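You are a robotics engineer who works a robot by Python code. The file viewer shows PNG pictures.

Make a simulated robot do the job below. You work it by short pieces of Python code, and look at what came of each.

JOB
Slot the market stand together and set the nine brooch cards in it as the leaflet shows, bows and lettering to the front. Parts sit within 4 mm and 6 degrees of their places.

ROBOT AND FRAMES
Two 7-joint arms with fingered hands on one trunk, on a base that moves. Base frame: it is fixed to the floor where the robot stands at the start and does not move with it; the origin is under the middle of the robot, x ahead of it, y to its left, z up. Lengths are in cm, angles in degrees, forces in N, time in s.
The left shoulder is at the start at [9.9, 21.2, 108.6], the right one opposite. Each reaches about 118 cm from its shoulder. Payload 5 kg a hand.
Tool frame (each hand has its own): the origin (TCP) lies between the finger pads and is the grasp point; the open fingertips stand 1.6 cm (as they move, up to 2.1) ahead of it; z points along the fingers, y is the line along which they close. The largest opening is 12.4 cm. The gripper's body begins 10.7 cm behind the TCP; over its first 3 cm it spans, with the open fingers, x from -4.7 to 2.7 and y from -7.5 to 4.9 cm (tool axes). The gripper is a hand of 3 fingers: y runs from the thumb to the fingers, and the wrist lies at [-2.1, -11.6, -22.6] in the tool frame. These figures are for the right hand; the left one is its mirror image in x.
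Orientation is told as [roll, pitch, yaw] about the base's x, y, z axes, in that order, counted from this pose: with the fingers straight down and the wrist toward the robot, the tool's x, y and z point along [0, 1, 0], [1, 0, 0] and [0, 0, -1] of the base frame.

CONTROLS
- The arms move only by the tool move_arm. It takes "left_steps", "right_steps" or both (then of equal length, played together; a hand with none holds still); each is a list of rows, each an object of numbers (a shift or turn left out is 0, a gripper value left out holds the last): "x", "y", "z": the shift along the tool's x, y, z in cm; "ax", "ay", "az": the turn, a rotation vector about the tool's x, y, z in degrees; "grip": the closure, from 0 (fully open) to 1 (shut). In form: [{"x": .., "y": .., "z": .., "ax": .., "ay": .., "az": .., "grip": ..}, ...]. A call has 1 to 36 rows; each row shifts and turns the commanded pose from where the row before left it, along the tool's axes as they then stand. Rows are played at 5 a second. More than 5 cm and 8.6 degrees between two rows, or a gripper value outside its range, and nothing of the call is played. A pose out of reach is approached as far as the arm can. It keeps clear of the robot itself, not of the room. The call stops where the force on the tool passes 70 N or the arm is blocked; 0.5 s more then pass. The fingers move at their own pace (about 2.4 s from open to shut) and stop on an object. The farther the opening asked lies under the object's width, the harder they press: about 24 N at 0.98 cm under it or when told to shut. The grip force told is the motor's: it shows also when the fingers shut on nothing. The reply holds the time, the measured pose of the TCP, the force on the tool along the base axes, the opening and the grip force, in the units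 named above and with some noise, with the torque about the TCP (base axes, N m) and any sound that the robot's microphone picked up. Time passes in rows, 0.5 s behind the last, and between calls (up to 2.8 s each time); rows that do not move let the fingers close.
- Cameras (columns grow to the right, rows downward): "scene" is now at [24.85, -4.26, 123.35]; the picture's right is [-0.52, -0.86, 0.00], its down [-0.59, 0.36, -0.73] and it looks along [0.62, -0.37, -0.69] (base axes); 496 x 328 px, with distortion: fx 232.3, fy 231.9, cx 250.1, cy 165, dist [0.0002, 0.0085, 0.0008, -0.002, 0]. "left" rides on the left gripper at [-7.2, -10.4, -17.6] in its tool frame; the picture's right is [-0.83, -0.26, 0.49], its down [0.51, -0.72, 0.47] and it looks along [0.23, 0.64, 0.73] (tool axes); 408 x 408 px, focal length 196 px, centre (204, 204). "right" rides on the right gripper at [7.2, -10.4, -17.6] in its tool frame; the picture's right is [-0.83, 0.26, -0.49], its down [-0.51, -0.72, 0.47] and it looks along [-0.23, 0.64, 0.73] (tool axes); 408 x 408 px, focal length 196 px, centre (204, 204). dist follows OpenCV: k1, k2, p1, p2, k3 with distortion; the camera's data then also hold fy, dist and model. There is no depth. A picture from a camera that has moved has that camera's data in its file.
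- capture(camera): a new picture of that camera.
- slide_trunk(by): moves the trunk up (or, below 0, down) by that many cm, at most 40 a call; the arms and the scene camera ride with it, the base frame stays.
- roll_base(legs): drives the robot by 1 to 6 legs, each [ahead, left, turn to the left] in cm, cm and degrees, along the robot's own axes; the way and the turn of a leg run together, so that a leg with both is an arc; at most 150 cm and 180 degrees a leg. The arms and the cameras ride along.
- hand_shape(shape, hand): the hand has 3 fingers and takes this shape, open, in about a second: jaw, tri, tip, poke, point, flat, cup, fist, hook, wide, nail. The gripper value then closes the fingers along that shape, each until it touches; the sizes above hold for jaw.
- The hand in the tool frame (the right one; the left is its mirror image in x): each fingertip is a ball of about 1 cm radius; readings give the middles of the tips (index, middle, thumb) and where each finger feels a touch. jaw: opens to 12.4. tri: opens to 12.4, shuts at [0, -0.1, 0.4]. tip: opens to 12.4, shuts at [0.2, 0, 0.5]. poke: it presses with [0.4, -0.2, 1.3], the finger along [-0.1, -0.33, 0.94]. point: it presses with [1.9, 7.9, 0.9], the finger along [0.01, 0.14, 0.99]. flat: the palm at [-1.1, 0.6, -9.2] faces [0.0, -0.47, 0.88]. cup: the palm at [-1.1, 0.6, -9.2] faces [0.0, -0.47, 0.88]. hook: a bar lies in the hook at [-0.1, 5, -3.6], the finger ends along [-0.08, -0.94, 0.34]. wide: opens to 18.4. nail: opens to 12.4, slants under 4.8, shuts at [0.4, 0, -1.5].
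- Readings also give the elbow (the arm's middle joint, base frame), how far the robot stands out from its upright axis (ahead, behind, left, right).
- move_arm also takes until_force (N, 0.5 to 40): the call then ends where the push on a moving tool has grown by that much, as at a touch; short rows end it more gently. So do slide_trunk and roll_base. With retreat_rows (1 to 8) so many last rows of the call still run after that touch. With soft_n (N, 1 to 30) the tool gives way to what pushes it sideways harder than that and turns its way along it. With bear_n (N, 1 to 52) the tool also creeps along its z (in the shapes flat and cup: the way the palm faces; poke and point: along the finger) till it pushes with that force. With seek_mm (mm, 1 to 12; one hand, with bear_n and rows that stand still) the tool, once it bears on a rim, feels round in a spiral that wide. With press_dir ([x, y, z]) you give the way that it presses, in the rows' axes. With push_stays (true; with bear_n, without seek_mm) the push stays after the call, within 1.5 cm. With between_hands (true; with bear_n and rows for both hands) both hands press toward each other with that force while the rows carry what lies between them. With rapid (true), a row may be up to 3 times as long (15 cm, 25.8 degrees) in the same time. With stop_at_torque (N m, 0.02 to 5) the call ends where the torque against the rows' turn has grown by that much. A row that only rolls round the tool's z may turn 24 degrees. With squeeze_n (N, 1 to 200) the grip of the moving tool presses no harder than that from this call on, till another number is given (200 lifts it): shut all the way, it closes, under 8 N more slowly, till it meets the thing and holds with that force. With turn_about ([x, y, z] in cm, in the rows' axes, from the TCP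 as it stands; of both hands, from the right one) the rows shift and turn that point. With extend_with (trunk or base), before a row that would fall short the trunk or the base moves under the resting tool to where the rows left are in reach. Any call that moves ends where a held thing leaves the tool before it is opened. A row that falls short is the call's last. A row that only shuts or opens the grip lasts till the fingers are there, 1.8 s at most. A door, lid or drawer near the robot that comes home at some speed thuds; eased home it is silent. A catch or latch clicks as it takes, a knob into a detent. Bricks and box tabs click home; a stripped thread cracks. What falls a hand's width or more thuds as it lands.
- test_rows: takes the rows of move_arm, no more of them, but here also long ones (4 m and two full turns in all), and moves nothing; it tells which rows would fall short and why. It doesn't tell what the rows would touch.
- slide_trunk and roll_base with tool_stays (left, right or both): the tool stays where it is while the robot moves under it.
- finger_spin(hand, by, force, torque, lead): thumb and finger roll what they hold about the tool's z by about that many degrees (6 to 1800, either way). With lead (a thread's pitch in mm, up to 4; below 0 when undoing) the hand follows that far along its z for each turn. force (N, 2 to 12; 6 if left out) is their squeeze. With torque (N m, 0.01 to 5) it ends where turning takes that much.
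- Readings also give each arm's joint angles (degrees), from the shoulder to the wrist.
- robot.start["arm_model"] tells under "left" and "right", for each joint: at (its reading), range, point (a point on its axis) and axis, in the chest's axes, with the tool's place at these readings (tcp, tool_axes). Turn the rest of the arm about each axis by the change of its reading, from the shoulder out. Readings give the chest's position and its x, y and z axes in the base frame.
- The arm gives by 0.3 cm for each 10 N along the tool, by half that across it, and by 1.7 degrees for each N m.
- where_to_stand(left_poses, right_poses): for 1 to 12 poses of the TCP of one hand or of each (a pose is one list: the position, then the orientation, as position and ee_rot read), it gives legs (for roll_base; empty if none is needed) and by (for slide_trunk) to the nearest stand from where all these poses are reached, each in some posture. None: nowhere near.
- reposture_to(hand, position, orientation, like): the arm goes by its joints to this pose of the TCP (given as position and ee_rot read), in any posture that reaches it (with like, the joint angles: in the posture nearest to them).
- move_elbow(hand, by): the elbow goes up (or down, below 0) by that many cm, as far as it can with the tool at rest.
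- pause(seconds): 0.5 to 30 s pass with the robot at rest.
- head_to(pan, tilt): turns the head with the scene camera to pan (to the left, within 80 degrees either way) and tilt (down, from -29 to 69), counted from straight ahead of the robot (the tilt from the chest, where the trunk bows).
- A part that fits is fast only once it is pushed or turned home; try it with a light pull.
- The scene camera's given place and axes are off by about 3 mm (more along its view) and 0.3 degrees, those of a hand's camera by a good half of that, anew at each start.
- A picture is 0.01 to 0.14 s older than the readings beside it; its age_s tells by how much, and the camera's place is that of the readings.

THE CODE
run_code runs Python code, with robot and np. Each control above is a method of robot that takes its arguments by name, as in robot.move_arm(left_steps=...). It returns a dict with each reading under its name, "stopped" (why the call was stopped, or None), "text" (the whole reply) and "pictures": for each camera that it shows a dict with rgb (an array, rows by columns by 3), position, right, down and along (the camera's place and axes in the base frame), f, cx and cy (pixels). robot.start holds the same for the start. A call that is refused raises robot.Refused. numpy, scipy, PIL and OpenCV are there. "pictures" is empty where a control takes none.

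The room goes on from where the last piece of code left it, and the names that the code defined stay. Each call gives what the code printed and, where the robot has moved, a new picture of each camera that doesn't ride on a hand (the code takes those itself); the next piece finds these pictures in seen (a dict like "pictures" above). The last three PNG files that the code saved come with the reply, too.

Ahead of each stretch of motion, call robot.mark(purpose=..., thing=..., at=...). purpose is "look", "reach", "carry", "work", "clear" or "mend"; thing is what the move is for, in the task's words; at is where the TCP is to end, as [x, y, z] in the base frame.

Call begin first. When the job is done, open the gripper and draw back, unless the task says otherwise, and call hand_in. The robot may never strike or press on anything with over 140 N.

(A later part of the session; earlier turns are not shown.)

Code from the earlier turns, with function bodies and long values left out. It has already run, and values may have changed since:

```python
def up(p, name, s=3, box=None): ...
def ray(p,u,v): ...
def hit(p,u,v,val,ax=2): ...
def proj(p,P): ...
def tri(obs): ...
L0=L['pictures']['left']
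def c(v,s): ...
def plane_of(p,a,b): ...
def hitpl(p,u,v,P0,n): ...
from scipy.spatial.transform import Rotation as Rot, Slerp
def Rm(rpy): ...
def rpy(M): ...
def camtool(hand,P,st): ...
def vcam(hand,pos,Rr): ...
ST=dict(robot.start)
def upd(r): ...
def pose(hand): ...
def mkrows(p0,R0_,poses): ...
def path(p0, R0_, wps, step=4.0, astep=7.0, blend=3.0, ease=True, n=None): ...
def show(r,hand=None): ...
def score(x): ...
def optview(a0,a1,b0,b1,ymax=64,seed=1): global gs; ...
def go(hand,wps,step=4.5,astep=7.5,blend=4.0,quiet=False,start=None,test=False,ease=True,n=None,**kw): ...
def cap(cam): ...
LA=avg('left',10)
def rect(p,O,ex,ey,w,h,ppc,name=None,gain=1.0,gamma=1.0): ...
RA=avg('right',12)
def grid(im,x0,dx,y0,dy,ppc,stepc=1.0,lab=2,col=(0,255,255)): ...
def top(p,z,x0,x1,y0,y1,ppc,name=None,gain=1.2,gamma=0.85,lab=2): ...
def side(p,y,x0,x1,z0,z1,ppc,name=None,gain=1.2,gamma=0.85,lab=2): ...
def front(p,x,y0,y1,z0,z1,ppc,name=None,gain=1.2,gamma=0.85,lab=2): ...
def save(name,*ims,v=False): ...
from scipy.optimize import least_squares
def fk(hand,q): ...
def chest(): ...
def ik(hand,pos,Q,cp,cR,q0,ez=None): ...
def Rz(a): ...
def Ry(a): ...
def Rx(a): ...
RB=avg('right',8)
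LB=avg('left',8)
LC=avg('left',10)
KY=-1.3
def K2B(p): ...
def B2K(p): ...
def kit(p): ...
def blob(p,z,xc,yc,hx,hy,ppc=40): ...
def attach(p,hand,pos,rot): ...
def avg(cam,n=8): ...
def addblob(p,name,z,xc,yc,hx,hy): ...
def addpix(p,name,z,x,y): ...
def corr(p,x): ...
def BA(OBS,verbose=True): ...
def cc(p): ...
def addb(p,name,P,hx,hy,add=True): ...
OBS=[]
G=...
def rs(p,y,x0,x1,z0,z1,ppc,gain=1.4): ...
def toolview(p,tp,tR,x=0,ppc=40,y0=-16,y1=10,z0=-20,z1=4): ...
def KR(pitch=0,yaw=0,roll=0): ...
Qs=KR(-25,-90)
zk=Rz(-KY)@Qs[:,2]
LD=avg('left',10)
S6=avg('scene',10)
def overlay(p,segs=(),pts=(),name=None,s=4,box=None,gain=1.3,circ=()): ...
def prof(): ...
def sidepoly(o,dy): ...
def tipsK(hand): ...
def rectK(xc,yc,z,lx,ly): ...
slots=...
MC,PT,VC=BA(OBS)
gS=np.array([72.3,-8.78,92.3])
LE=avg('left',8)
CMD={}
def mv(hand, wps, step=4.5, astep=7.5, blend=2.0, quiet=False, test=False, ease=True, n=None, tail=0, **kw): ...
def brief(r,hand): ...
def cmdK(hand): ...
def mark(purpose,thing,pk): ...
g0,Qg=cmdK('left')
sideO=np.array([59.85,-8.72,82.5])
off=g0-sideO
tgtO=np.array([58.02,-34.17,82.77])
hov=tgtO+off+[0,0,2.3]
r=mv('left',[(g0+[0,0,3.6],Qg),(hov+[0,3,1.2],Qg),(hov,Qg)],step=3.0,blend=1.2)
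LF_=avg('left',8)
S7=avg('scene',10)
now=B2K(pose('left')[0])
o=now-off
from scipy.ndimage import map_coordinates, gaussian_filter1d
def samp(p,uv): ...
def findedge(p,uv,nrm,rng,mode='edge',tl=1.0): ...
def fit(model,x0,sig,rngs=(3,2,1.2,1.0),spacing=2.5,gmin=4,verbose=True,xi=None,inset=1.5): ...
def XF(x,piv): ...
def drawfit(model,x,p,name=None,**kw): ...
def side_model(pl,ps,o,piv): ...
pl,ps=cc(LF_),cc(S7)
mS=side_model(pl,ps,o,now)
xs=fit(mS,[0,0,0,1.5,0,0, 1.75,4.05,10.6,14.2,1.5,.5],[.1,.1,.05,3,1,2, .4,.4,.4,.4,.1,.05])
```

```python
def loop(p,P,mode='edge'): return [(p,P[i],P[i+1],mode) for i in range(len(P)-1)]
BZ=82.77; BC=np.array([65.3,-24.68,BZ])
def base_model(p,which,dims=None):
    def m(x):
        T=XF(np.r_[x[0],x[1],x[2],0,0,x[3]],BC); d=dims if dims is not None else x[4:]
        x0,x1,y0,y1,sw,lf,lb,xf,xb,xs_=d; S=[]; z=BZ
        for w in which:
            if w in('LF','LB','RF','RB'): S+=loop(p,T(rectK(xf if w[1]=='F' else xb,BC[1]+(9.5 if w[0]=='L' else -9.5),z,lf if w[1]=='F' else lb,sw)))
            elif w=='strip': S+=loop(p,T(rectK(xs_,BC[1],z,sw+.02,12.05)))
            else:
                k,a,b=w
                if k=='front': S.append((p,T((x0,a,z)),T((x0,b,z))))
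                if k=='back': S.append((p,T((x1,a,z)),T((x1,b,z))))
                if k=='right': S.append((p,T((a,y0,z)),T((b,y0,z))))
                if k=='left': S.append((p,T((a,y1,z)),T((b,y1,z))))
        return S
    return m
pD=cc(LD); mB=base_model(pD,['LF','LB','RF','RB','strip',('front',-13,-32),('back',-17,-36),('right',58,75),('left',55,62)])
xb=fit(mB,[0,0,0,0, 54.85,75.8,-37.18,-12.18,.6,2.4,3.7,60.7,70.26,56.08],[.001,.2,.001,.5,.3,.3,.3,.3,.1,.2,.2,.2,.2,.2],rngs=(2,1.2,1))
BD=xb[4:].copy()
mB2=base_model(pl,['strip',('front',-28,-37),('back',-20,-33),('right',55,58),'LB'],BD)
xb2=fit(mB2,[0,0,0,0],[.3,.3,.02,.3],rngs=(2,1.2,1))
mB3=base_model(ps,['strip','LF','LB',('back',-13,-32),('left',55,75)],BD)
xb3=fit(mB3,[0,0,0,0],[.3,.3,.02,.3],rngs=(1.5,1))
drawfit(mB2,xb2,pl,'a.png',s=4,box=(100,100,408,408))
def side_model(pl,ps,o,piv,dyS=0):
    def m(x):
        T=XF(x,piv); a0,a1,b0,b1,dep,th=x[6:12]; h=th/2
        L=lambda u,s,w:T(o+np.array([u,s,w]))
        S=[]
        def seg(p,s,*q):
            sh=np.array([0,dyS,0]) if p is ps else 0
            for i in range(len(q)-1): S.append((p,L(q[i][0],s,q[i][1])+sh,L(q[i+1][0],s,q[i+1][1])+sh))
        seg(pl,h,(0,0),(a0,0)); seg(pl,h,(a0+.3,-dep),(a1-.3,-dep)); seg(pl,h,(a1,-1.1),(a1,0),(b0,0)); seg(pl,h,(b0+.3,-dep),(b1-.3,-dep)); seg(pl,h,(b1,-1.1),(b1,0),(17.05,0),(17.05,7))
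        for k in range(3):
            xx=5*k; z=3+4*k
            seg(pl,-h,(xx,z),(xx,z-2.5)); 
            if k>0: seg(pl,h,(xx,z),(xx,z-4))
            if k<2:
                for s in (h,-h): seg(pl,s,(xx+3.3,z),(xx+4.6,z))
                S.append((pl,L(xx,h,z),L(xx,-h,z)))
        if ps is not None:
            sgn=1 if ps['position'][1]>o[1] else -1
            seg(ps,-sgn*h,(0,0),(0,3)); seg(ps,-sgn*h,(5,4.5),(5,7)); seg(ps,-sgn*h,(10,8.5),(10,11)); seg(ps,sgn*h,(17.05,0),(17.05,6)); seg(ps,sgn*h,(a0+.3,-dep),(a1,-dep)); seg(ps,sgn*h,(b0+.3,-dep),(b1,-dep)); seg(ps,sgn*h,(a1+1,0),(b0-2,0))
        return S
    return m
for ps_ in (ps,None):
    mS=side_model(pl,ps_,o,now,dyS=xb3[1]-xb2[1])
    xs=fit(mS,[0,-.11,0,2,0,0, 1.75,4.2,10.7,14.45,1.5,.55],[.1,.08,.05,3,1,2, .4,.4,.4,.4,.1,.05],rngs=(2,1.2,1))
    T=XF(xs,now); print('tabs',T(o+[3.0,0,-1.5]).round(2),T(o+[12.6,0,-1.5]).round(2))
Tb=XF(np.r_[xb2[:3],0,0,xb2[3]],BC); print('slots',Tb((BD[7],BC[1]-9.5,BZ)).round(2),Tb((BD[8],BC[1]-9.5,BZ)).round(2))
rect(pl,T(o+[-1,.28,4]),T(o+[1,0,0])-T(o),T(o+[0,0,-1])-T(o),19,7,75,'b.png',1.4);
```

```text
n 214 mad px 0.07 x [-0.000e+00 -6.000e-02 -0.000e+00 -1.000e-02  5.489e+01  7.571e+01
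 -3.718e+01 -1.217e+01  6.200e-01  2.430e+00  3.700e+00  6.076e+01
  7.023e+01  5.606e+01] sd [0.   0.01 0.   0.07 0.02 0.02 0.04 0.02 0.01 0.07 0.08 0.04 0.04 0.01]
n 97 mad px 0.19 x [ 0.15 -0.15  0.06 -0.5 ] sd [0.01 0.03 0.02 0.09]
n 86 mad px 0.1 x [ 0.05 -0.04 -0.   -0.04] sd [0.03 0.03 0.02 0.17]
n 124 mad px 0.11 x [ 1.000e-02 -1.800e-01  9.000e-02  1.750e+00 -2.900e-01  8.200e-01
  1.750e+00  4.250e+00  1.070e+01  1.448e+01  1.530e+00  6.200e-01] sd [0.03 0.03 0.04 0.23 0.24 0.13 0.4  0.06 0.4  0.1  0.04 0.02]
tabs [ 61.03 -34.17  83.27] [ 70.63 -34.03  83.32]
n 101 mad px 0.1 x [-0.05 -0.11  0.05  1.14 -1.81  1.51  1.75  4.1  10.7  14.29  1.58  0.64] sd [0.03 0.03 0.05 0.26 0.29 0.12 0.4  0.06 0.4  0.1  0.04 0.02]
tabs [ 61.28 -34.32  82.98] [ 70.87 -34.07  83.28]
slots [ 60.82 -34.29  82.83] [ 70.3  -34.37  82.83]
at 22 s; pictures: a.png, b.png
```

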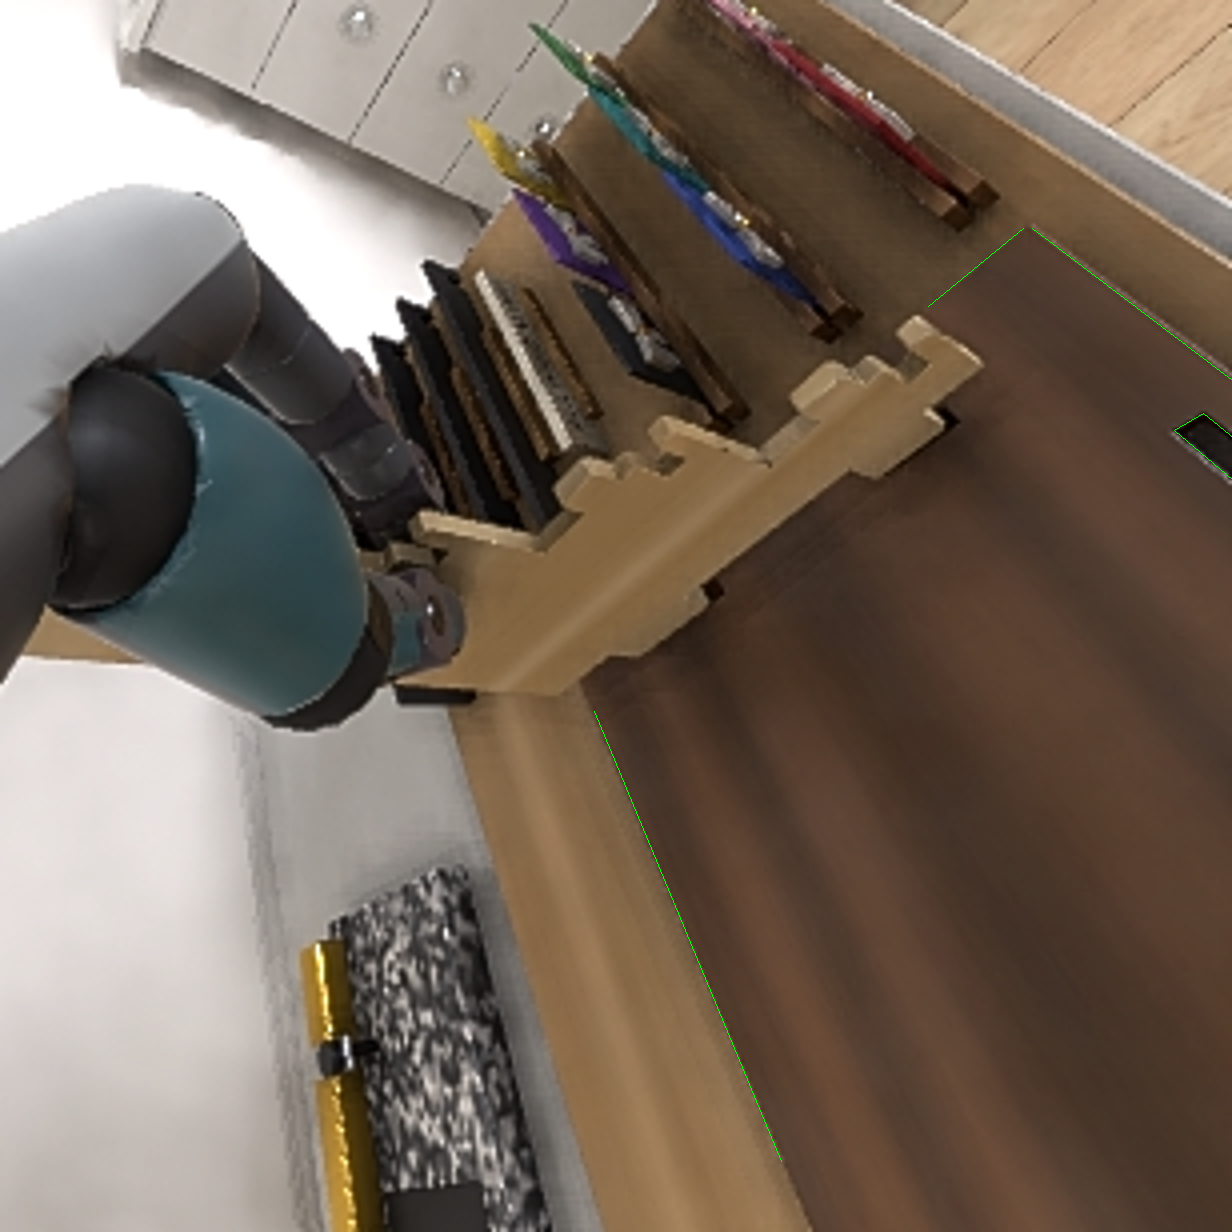

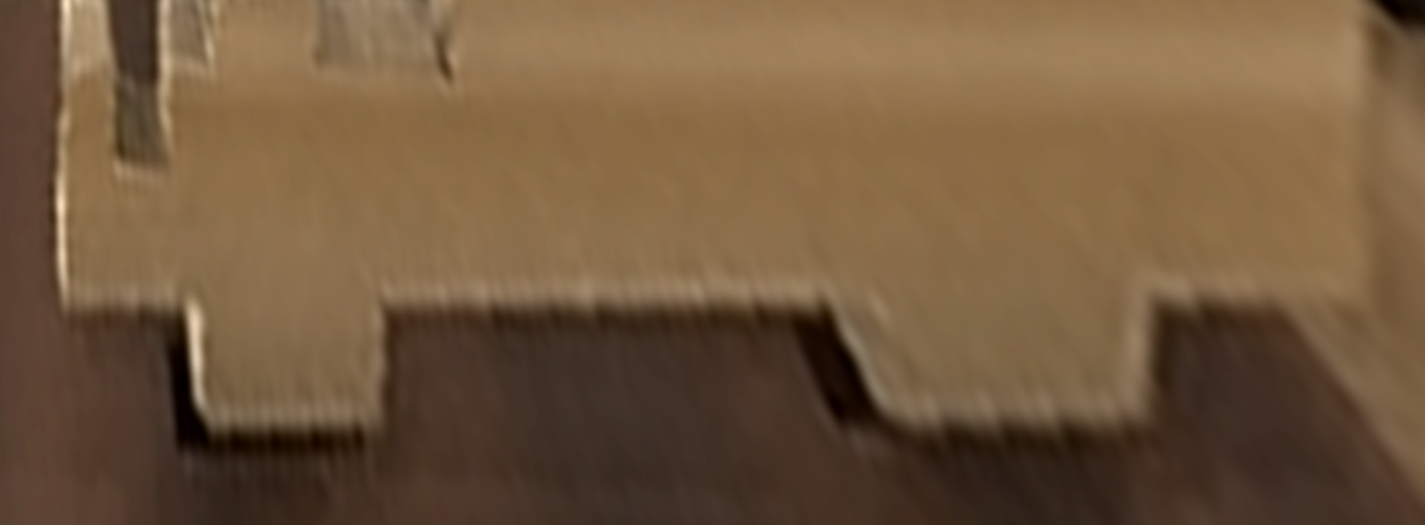

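```python
np.set_printoptions(suppress=True,linewidth=160)
print('tcp from camera',B2K(LF_['position']-pose('left')[1]@np.array([-7.25,-10.48,-17.7])).round(2), cmdK('left')[0].round(2))
print(ST['chest position'],ST['trunk travel left (down, up)'],ST['left_joint angles'])
def topz(p,z,x0,x1,y0,y1,ppc,gain=1.6,g=0.5):
    im=rect(p,(x1,y1,z),(0,-1,0),(-1,0,0),y1-y0,x1-x0,ppc,None,gain,0.8); return grid(im,y1,-1,x1,-1,ppc,stepc=g,lab=0.5)
save('a.png',topz(pl,BZ,58.5,63.5,-36,-32.5,120),topz(pl,BZ,67.5,72.5,-36,-32.5,120),topz(pl,BZ,54,59,-32,-28.5,120))
save('b.png',topz(ps,BZ,58.5,63.5,-36,-32.5,120,1.2),topz(ps,BZ,67.5,72.5,-36,-32.5,120,1.2),topz(cc(S6),BZ,58.5,63.5,-36,-32.5,120,1.2))
```

```text
tcp from camera [ 70.35 -34.28  94.86] [ 70.47 -34.28  94.96]
[-3.86, -21.8, 109.68] [-27.3, 29.1] [119.5, 23.0, -71.6, 92.0, 79.9, -62.4, -32.4]
at 22 s; pictures: a.png, b.png
```

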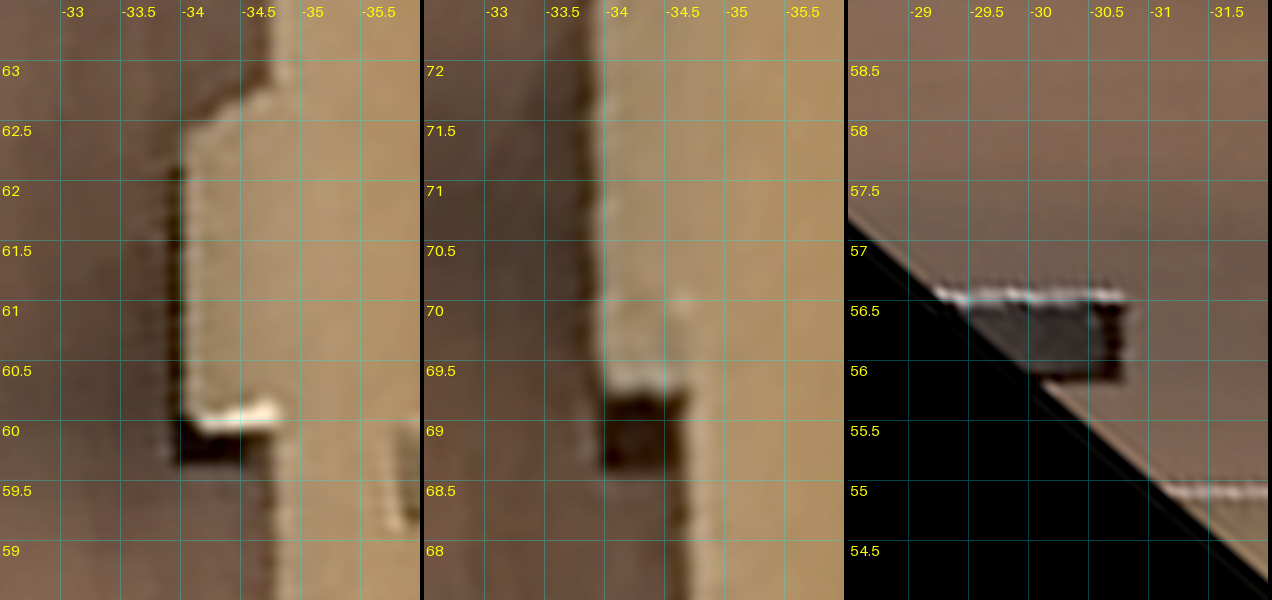

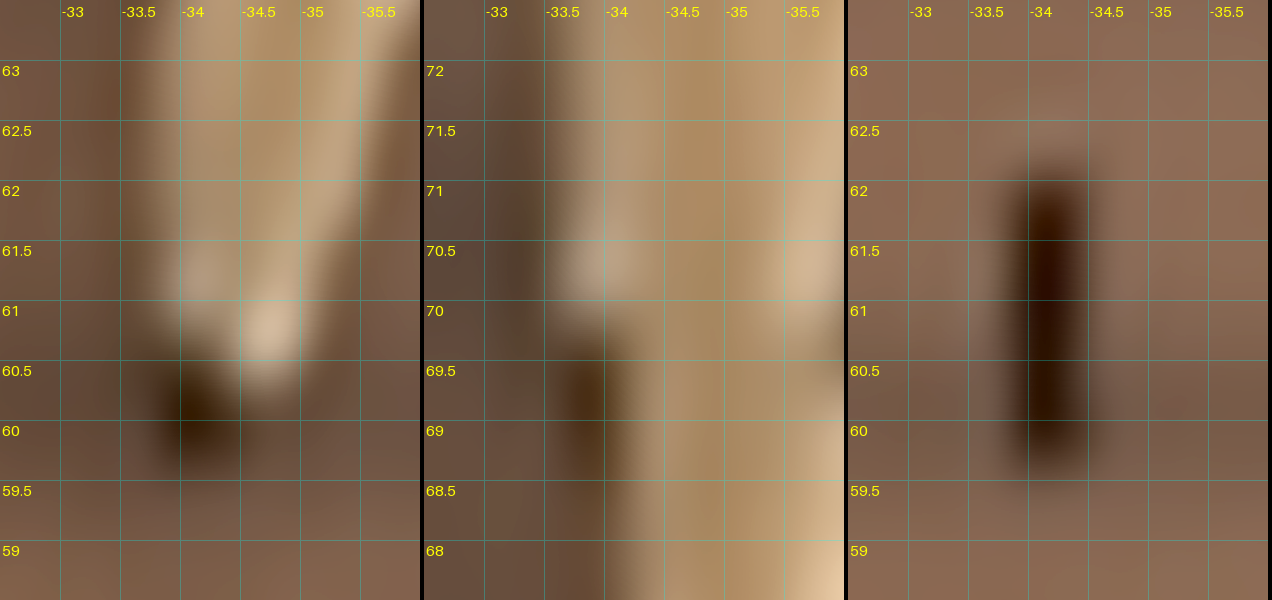

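```python
for i in range(3):
    q=robot.capture(camera='left'); p=q['pictures']['left']; print(p['position'],p['along'],p['right'])
print(q['text'][:300], q['taken'])
for k,p in dict(L0=L0,LA=LA,LB=LB,LC=LC,LD=LD,LE=LE,LF=LF_).items():
    Rc=np.array([p['right'],p['down'],p['along']]).T
    if k=='L0': Rref=p['tR'].T@Rc
    print(k,(p['tR'].T@(p['position']-p['tp'])).round(2),Rot.from_matrix(p['tR'].T@Rc@Rref.T).as_rotvec(degrees=True).round(2), VC.get(id(p),np.zeros(1)).round(2))
cp,cR=chest(); p_,Q_,_=fk('left',ST['left_joint angles']); print(B2K(cp+cR@p_))
```

```text
[ 56.27 -23.59 107.79] [ 0.5087 -0.6517 -0.5627] [-0.5329  0.2748 -0.8002]
[ 56.27 -23.59 107.79] [ 0.5087 -0.6517 -0.5627] [-0.5329  0.2748 -0.8002]
[ 56.27 -23.59 107.79] [ 0.5087 -0.6517 -0.5627] [-0.5329  0.2748 -0.8002]
taken 
L0 [ -7.3  -10.63 -17.62] [-0.  0.  0.] [-0.02 -0.    0.02  0.01 -0.02 -0.  ]
LA [ -7.25 -10.44 -17.8 ] [-0.17 -0.22 -0.17] [0.]
LB [ -7.14 -10.59 -17.76] [-0.06 -0.08 -0.08] [ 0.   -0.01 -0.    0.01  0.   -0.01]
LC [ -7.25 -10.42 -17.69] [-0.16 -0.02 -0.18] [ 0.03 -0.01 -0.01 -0.    0.02 -0.02]
LD [ -7.34 -10.32 -17.76] [-0.02 -0.05 -0.13] [-0.    0.03 -0.   -0.    0.01  0.04]
LE [ -7.25 -10.42 -17.5 ] [-0.09  0.07  0.03] [0.]
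LF [ -7.2  -10.51 -17.96] [-0.04  0.13 -0.1 ] [0.]
[ 70.46522262 -34.35065928  94.74526346]
at 22 s; pictures: none, as the robot has not moved
```

```python
def meanmount(ps):
    return dict(p=np.mean([p['tR'].T@(p['position']-p['tp']) for p in ps],0), R=Rot.from_matrix([p['tR'].T@np.array([p['right'],p['down'],p['along']]).T for p in ps]).mean().as_matrix())
MOUNT={'left':meanmount([L0,LA,LB,LC,LD,LE,LF_]),'right':meanmount([RA,RB])}
def tcp_of(p,hand=None):
    m=MOUNT[hand or p['hand']]; Rc=Rot.from_matrix(np.array([p['right'],p['down'],p['along']]).T).as_matrix(); Q=Rc@m['R'].T
    return np.array(p['position'])-Q@m['p'],Q
def truepose(hand): return tcp_of(cap(hand),hand)
tE,QE=tcp_of(LE); tF,QF=tcp_of(LF_); print(B2K(tE).round(2),rpy(QE).round(2),B2K(tF).round(2),rpy(QF).round(2))
now=B2K(tF); o=now-(B2K(tE)-sideO); print(o)
mS=side_model(pl,ps,o,now,dyS=0.05)
xs=fit(mS,[0,0,0,2,0,0, 1.75,4.15,10.8,14.4,1.5,.58],[.08,.1,.06,3,.5,2, .4,.4,.4,.4,.1,.05],rngs=(2,1.2,1))
T=XF(xs,now); tabF,tabB=T(o+[2.95,0,-1.5]),T(o+[12.55,0,-1.5]); print('tabs',tabF.round(2),tabB.round(2))
for P in (T(o+[xs[7],xs[11]/2,-1.5]),T(o+[1.75,xs[11]/2,-1.5])):
    uv=proj(pl,P)[0]; print(hit(pl,*uv,BZ).round(2))
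```

```text
[72.39 -8.9  92.2 ] [ 25.29   0.04 -91.42] [ 70.4  -34.26  94.87] [ 25.35   0.03 -91.28]
[ 57.85515724 -34.08064347  85.16727024]
n 136 mad px 0.09 x [ 0.01 -0.19  0.03  2.16 -0.89  1.06  1.75  4.18 10.8  14.22  1.49  0.61] sd [0.02 0.02 0.03 0.15 0.17 0.09 0.4  0.05 0.4  0.1  0.04 0.02]
tabs [ 60.98 -34.02  83.56] [ 70.58 -33.84  83.72]
[ 62.41 -34.03  82.77]
[ 59.89 -34.06  82.77]
at 22 s; pictures: none, as the robot has not moved
```

```python
def RV(v): return Rot.from_rotvec(np.radians(np.array(v,float))).as_matrix()
def corrpose(hand,rotK,Pfrom,Pto,p=None):
    # rigid correction (kit frame) applied to the commanded pose; Pfrom measured in the frame of the camera-derived pose
    tp,Q=truepose(hand); tK=B2K(tp); Rr=RV(rotK); new=np.array(Pto)+Rr@(tK-np.array(Pfrom))
    cK,cQ=cmdK(hand); RB_=Rz(KY)@Rr@Rz(-KY)
    return cK+(new-tK), RB_@cQ
pk,Qn=corrpose('left',[-2.16,0.6,-1.2],(tabF+tabB)/2,(65.62,-34.26,83.0)); print(pk)
r=mv('left',[(pk,Qn)],step=1.0,n=2)
def sidefit(prevT,prev_tp,slotY,name='a.png',scene=True):
    pL=avg('left',8); pS=avg('scene',8) if scene else None
    t1,Q1=tcp_of(pL); t0,Q0=prev_tp; D=Rz(-KY)@Q1@Q0.T@Rz(KY)
    W=lambda P:(prevT(P)-B2K(t0))@D.T+B2K(t1)
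    return pL,pS,W,(t1,Q1)
LG,S8,W,tG=sidefit(lambda P,T=T,o=o:T(o+np.array(P)),(tF,QF),-34.2)
print(W([2.95,0,-1.5]).round(2),W([12.55,0,-1.5]).round(2))
P=prof(); P[-7:-1,0]=[14.35,14.35,10.75,10.75,4.13,4.13][:0] if False else P[-7:-1,0]
def prof():
    P=[(0,0)]
    for k in range(3):
        x=5*k; z=3+4*k
        P+=[(x,z),(x+.7,z),(x+.7,z-1.25),(x+1.3,z-1.25),(x+1.3,z),(x+1.9,z),(x+1.9,z+.95),(x+3.1,z+.95),(x+3.1,z),(x+5,z)]
    P+=[(15,22.7),(15.7,22.7),(15.7,20.6),(16.3,20.6),(16.3,22.7),(17.05,22.7),(17.05,0),(14.3,0),(14.3,-1.5),(10.8,-1.5),(10.8,0),(4.12,0),(4.12,-1.5),(1.8,-1.5),(1.8,0),(0,0)]
    return np.array(P)
overlay(cc(LG),[W(sidepoly((0,0,0),.28))],name='a.png',s=8,box=(200,160,370,300));
pl=cc(LG); save('b.png',topz(pl,BZ,58.5,63.5,-36,-32.5,120),topz(pl,BZ,67.5,72.5,-36,-32.5,120),topz(cc(S8),BZ,58.5,63.5,-36,-32.5,120,1.2))
```

```text
[ 70.41970948 -34.28849407  94.27798298]
left K [ 70.39 -34.26  94.13] rot [24.7, -2.4, -92.4] F [-0.2, 0.5, -0.1] M [0.01, -0.01, 0.0] gap 0.27 gf 24.0 t 23.3 stop None ['left_touch: [[-0.81, 0.32, 0.37], [1.47, 0.24, 0.33], [0.06, -0.33, 0.25]]']
[ 60.93 -34.39  82.87] [ 70.53 -34.41  82.9 ]
at 23 s; pictures: scene, a.png, b.png
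```

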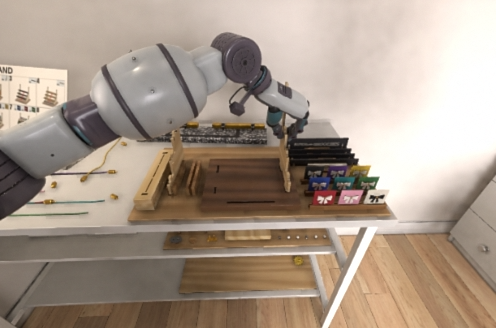

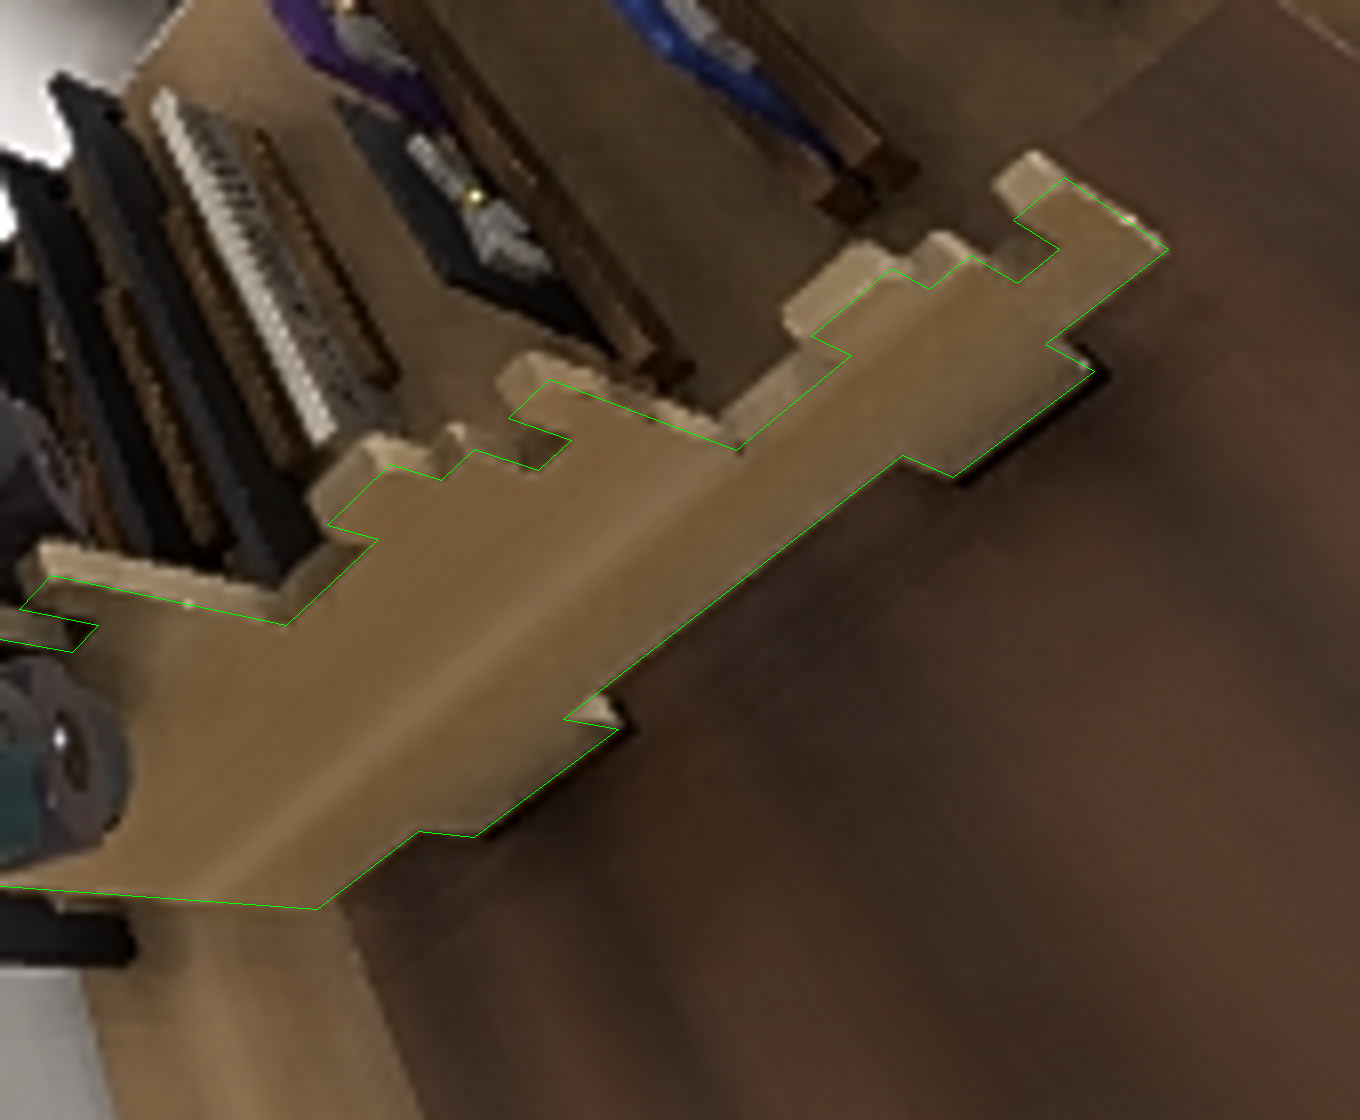

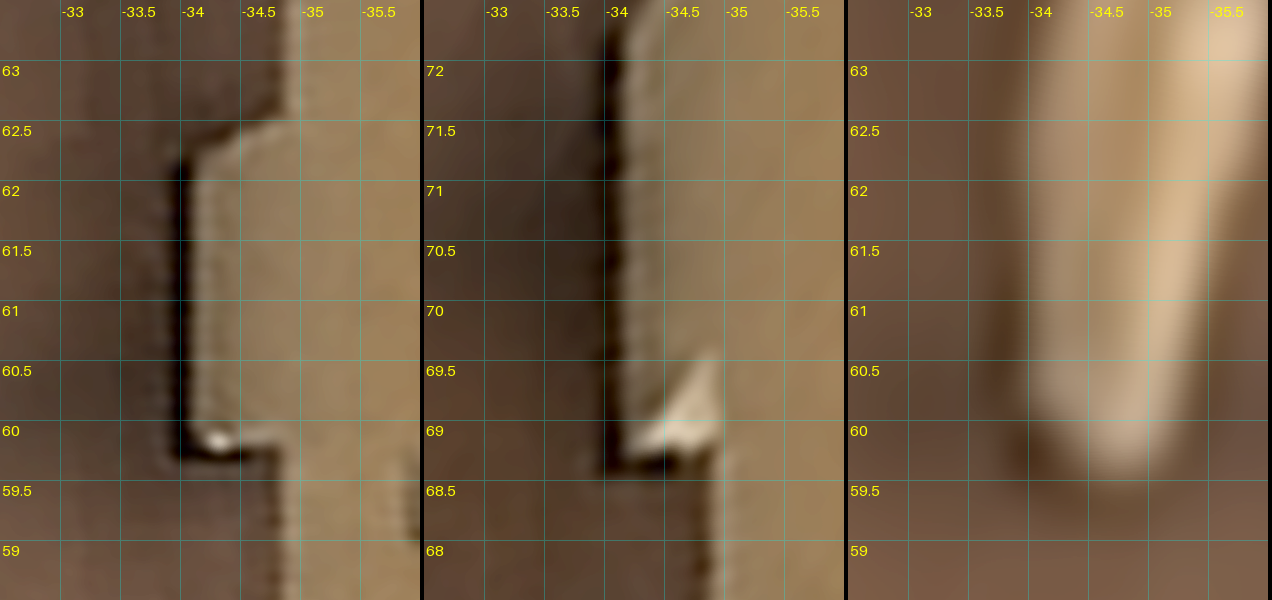

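```python
c0,Qc=cmdK('left')
mark('carry','side panel',c0+[-.1,.1,-1.6])
r=mv('left',[(c0+[-.1,.1,0.0],Qc),(c0+[-.1,.1,-0.5],Qc),(c0+[-.1,.1,-1.8],Qc)],step=0.25,blend=0,ease=False,until_force=4)
print(B2K(truepose('left')[0]).round(2), B2K(tG[0]).round(2))
LH=avg('left',6); up(LH,'a.png',7,(200,160,380,310))
```

```text
left K [ 70.33 -34.09  92.61] rot [24.8, -2.4, -92.5] F [0.7, -0.5, 3.4] M [-0.03, -0.03, -0.02] gap 0.27 gf 23.4 t 25.4 stop None ['left_touch: [[-0.79, 0.27, 0.42], [1.5, 0.28, 0.39], [0.01, -0.31, 0.3]]']
[ 70.44 -34.2   92.49] [ 70.48 -34.34  94.07]
at 25 s; pictures: scene, a.png
```

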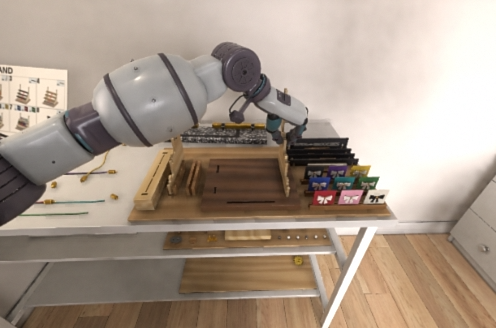

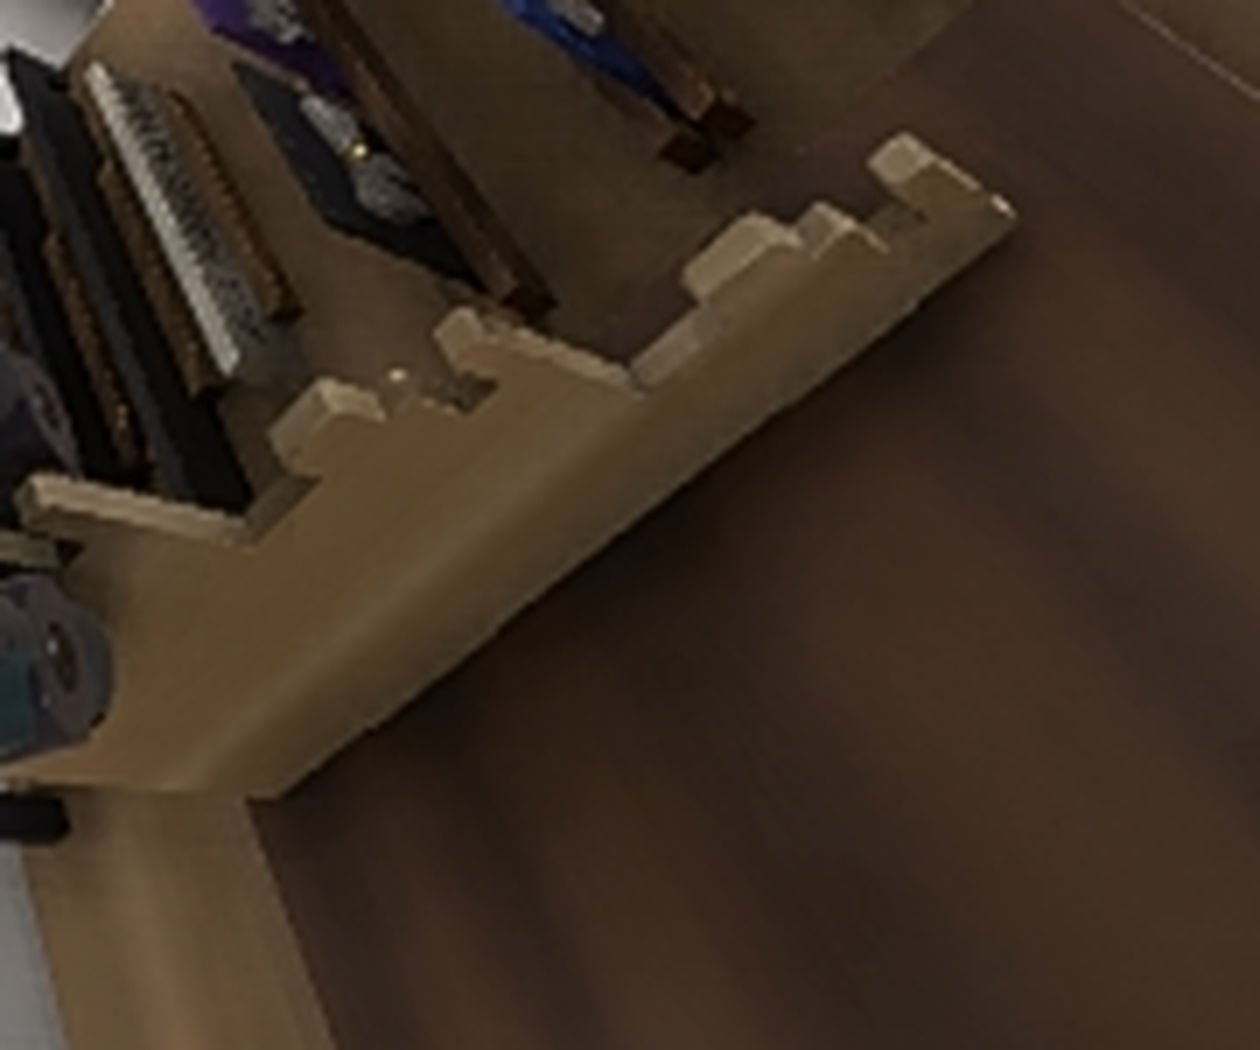

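```python
c0,Qc=cmdK('left'); gS=np.array([72.25,-3.76,92.35]); pre=gS-5.0*zk
mark('clear','side panel',c0-5.5*zk)
r=upd(robot.move_arm(left_steps=[{'grip':0.86}]))
mark('reach','side panel',pre)
r=mv('left',[(c0-5.6*zk,Qc),(pre+[-1.0,-6,1.6],Qs),(pre,Qs)],step=4.0,blend=1.5)
LI=avg('left',8); S9=avg('scene',8); print(B2K(tcp_of(LI)[0]).round(2),pre.round(2))
RO=np.array([57.75,-34.18,82.77])
overlay(cc(LI),[sidepoly((59.85,-3.72,82.5),.28),sidepoly(RO,.28)]+slots,name='a.png',s=4,box=(100,20,408,380),circ=[(t,.9) for t in tipsK('left')]);
overlay(cc(S9),[sidepoly((59.85,-3.72,82.5),-.28),sidepoly(RO,.28)],name='b.png',s=8,box=(150,70,310,210),gain=1);
```

```text
left K [70.07 -3.91 96.74] rot [24.6, -0.2, -91.5] F [-0.1, 0.1, 0.4] M [0.02, 0.02, -0.02] gap 1.8 gf 0.0 t 29.3 stop None []
[70.14 -3.91 96.59] [70.14 -3.76 96.88]
at 29 s; pictures: scene, a.png, b.png
```

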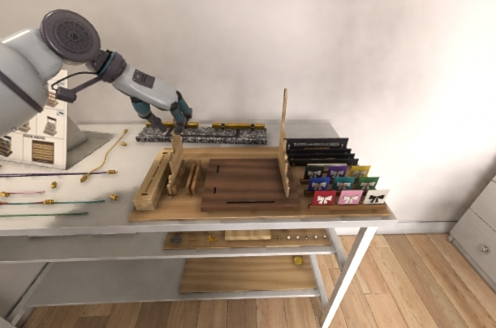

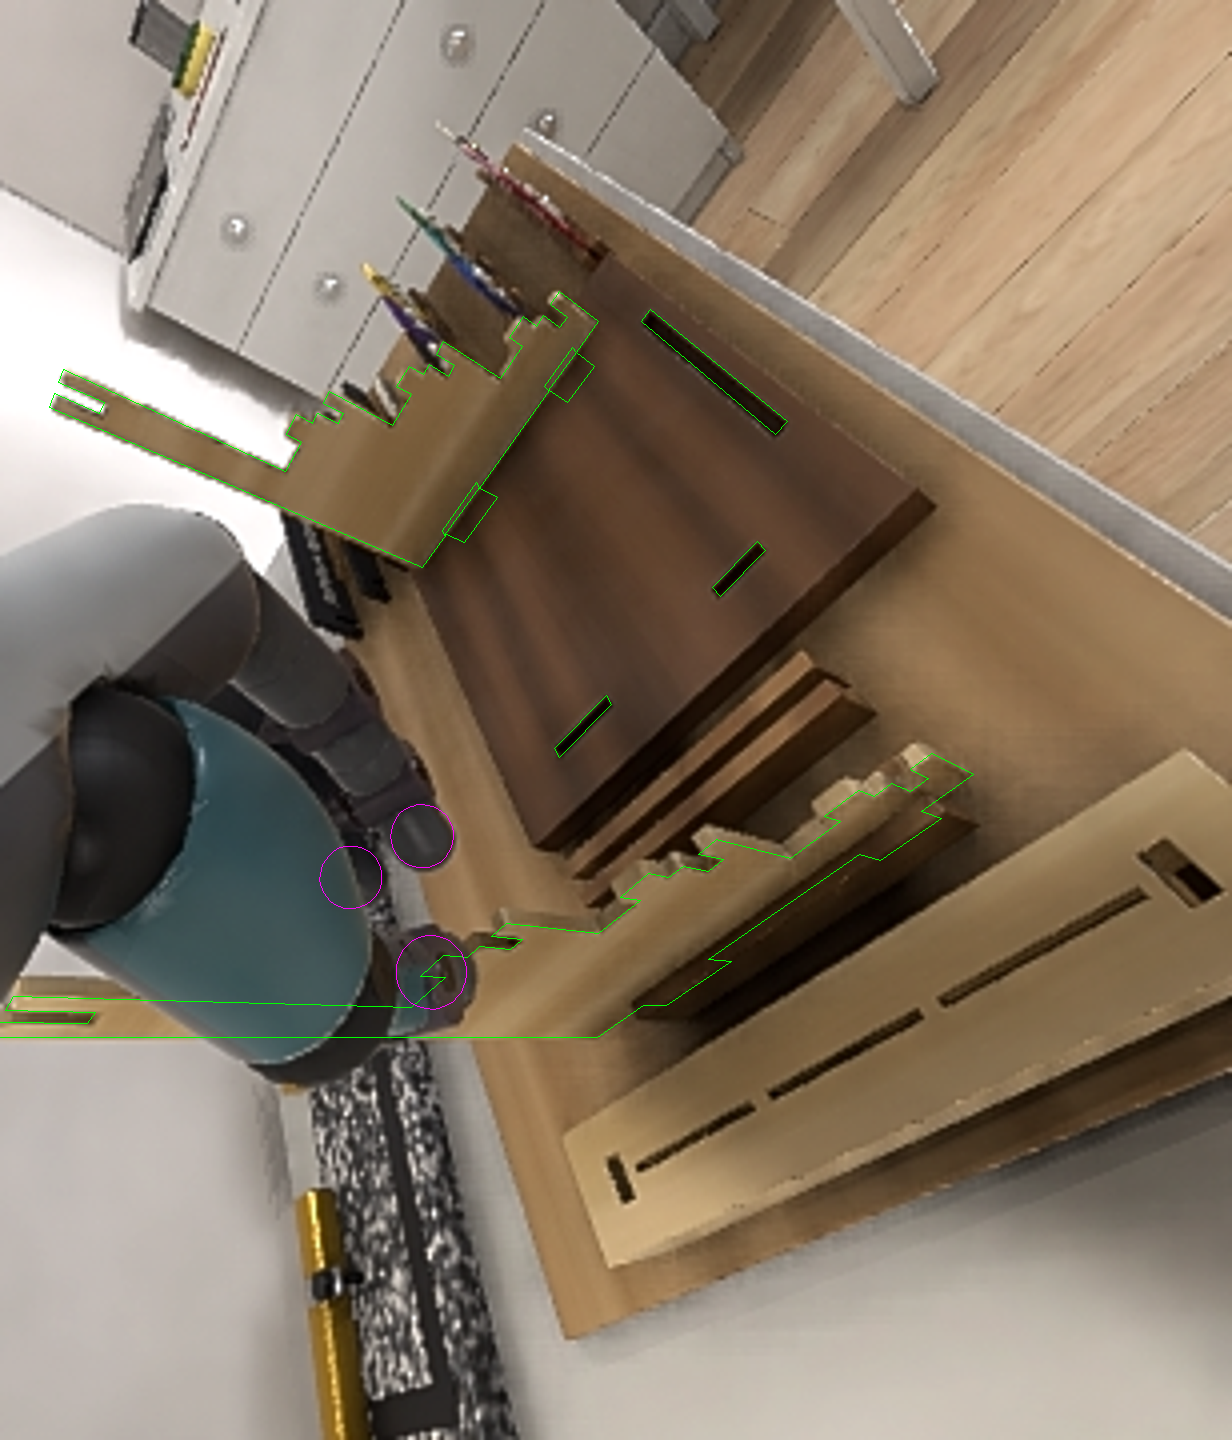

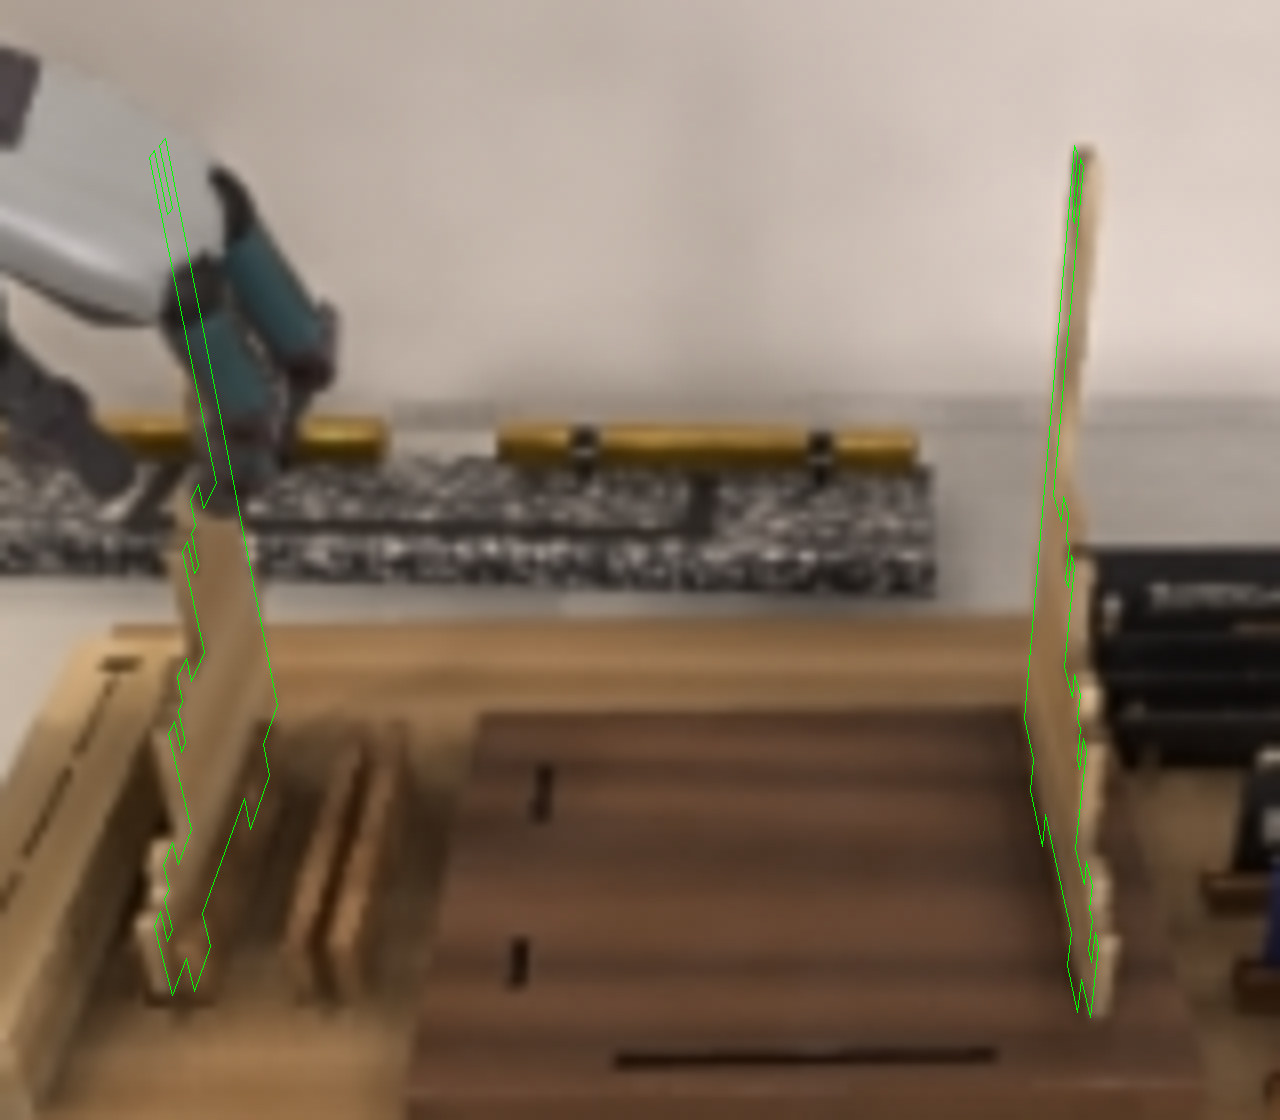

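```python
def rebase(hand): CMD[hand]=truepose(hand)
def tK(hand): return B2K(truepose(hand)[0])
QsIns=tcp_of(LH)[1]
rebase('left'); gS=np.array([72.35,-3.76,92.3])
mark('reach','side panel',gS)
r=mv('left',[(gS,Qs)],step=1.3,until_force=4)
assert not r['stopped']
r=upd(robot.move_arm(left_steps=[{'grip':1.0},{}])); brief(r,'left')
LJ=avg('left',4); tJ,QJ=tcp_of(LJ); g1=B2K(tJ); print(g1.round(2),rpy(QJ).round(2))
assert r['left_finger_gap']>0.15
rebase('left')
fin=np.array([70.42,-15.22,92.49])+(g1-B2K(tE))*[1,0,1]
mark('carry','side panel',fin)
r=mv('left',[(g1+[0,0,3.4],QJ),(fin+[0,2,3.0],QsIns),(fin+[0,0,2.0],QsIns)],step=2.6,blend=1.2)
LK=avg('left',8); S10=avg('scene',8); tk_,Qk_=tcp_of(LK); now=B2K(tk_); print(now.round(2),(fin+[0,0,2]).round(2))
o=now-(g1-np.array([59.85,-3.72,82.5])); pl,ps=cc(LK),cc(S10)
mS=side_model(pl,ps,o,now,dyS=0.05)
xs=fit(mS,[0,0,0,0,0,0, 1.75,4.15,10.8,14.3,1.5,.6],[.08,.1,.06,3,.7,2, .4,.1,.4,.1,.05,.03],rngs=(3,2,1.2,1))
T=XF(xs,now); tabF,tabB=T(o+[2.95,0,-1.5]),T(o+[12.55,0,-1.5]); print('tabs',tabF.round(2),tabB.round(2))
drawfit(mS,xs,pl,'a.png',s=7,box=(190,160,380,310))
save('b.png',topz(pl,BZ,58.5,63.5,-17,-13.5,120),topz(pl,BZ,67.5,72.5,-17,-13.5,120),topz(ps,BZ,58.5,63.5,-17,-13.5,120,1.2))
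```

```text
left K [72.42 -3.59 92.39] rot [25.2, 0.0, -91.4] F [-0.2, -0.1, -0.6] M [0.03, -0.03, -0.02] gap 1.8 gf 0.1 t 31.8 stop None []
left K [72.43 -3.61 92.42] rot [25.2, -0.1, -91.4] F [0.1, -1.0, -1.4] M [-0.03, 0.0, -0.02] gap 0.36 gf 24.5 t 33.4 stop None ['left_touch: [[-0.87, 0.3, 0.39], [1.54, 0.29, 0.44], [-0.02, -0.27, 0.25]]']
[72.46 -3.63 92.33] [ 25.17  -0.24 -91.42]
left K [ 70.45 -15.13  94.72] rot [25.0, -2.1, -92.0] F [0.5, -0.9, 0.7] M [0.02, 0.0, 0.02] gap 0.36 gf 24.0 t 35.3 stop None ['left_touch: [[-1.0, 0.21, 0.48], [1.44, 0.32, 0.35], [-0.13, -0.36, 0.24]]']
[ 70.47 -15.16  94.72] [ 70.49 -15.22  94.62]
n 123 mad px 0.09 x [ 0.01  0.13 -0.04 -0.32 -0.35 -1.19  1.75  4.17 10.8  14.29  1.5   0.59] sd [0.02 0.03 0.04 0.14 0.2  0.11 0.4  0.05 0.4  0.07 0.03 0.02]
tabs [ 60.89 -14.97  83.29] [ 70.49 -15.17  83.35]
at 35 s; pictures: scene, a.png, b.png
```

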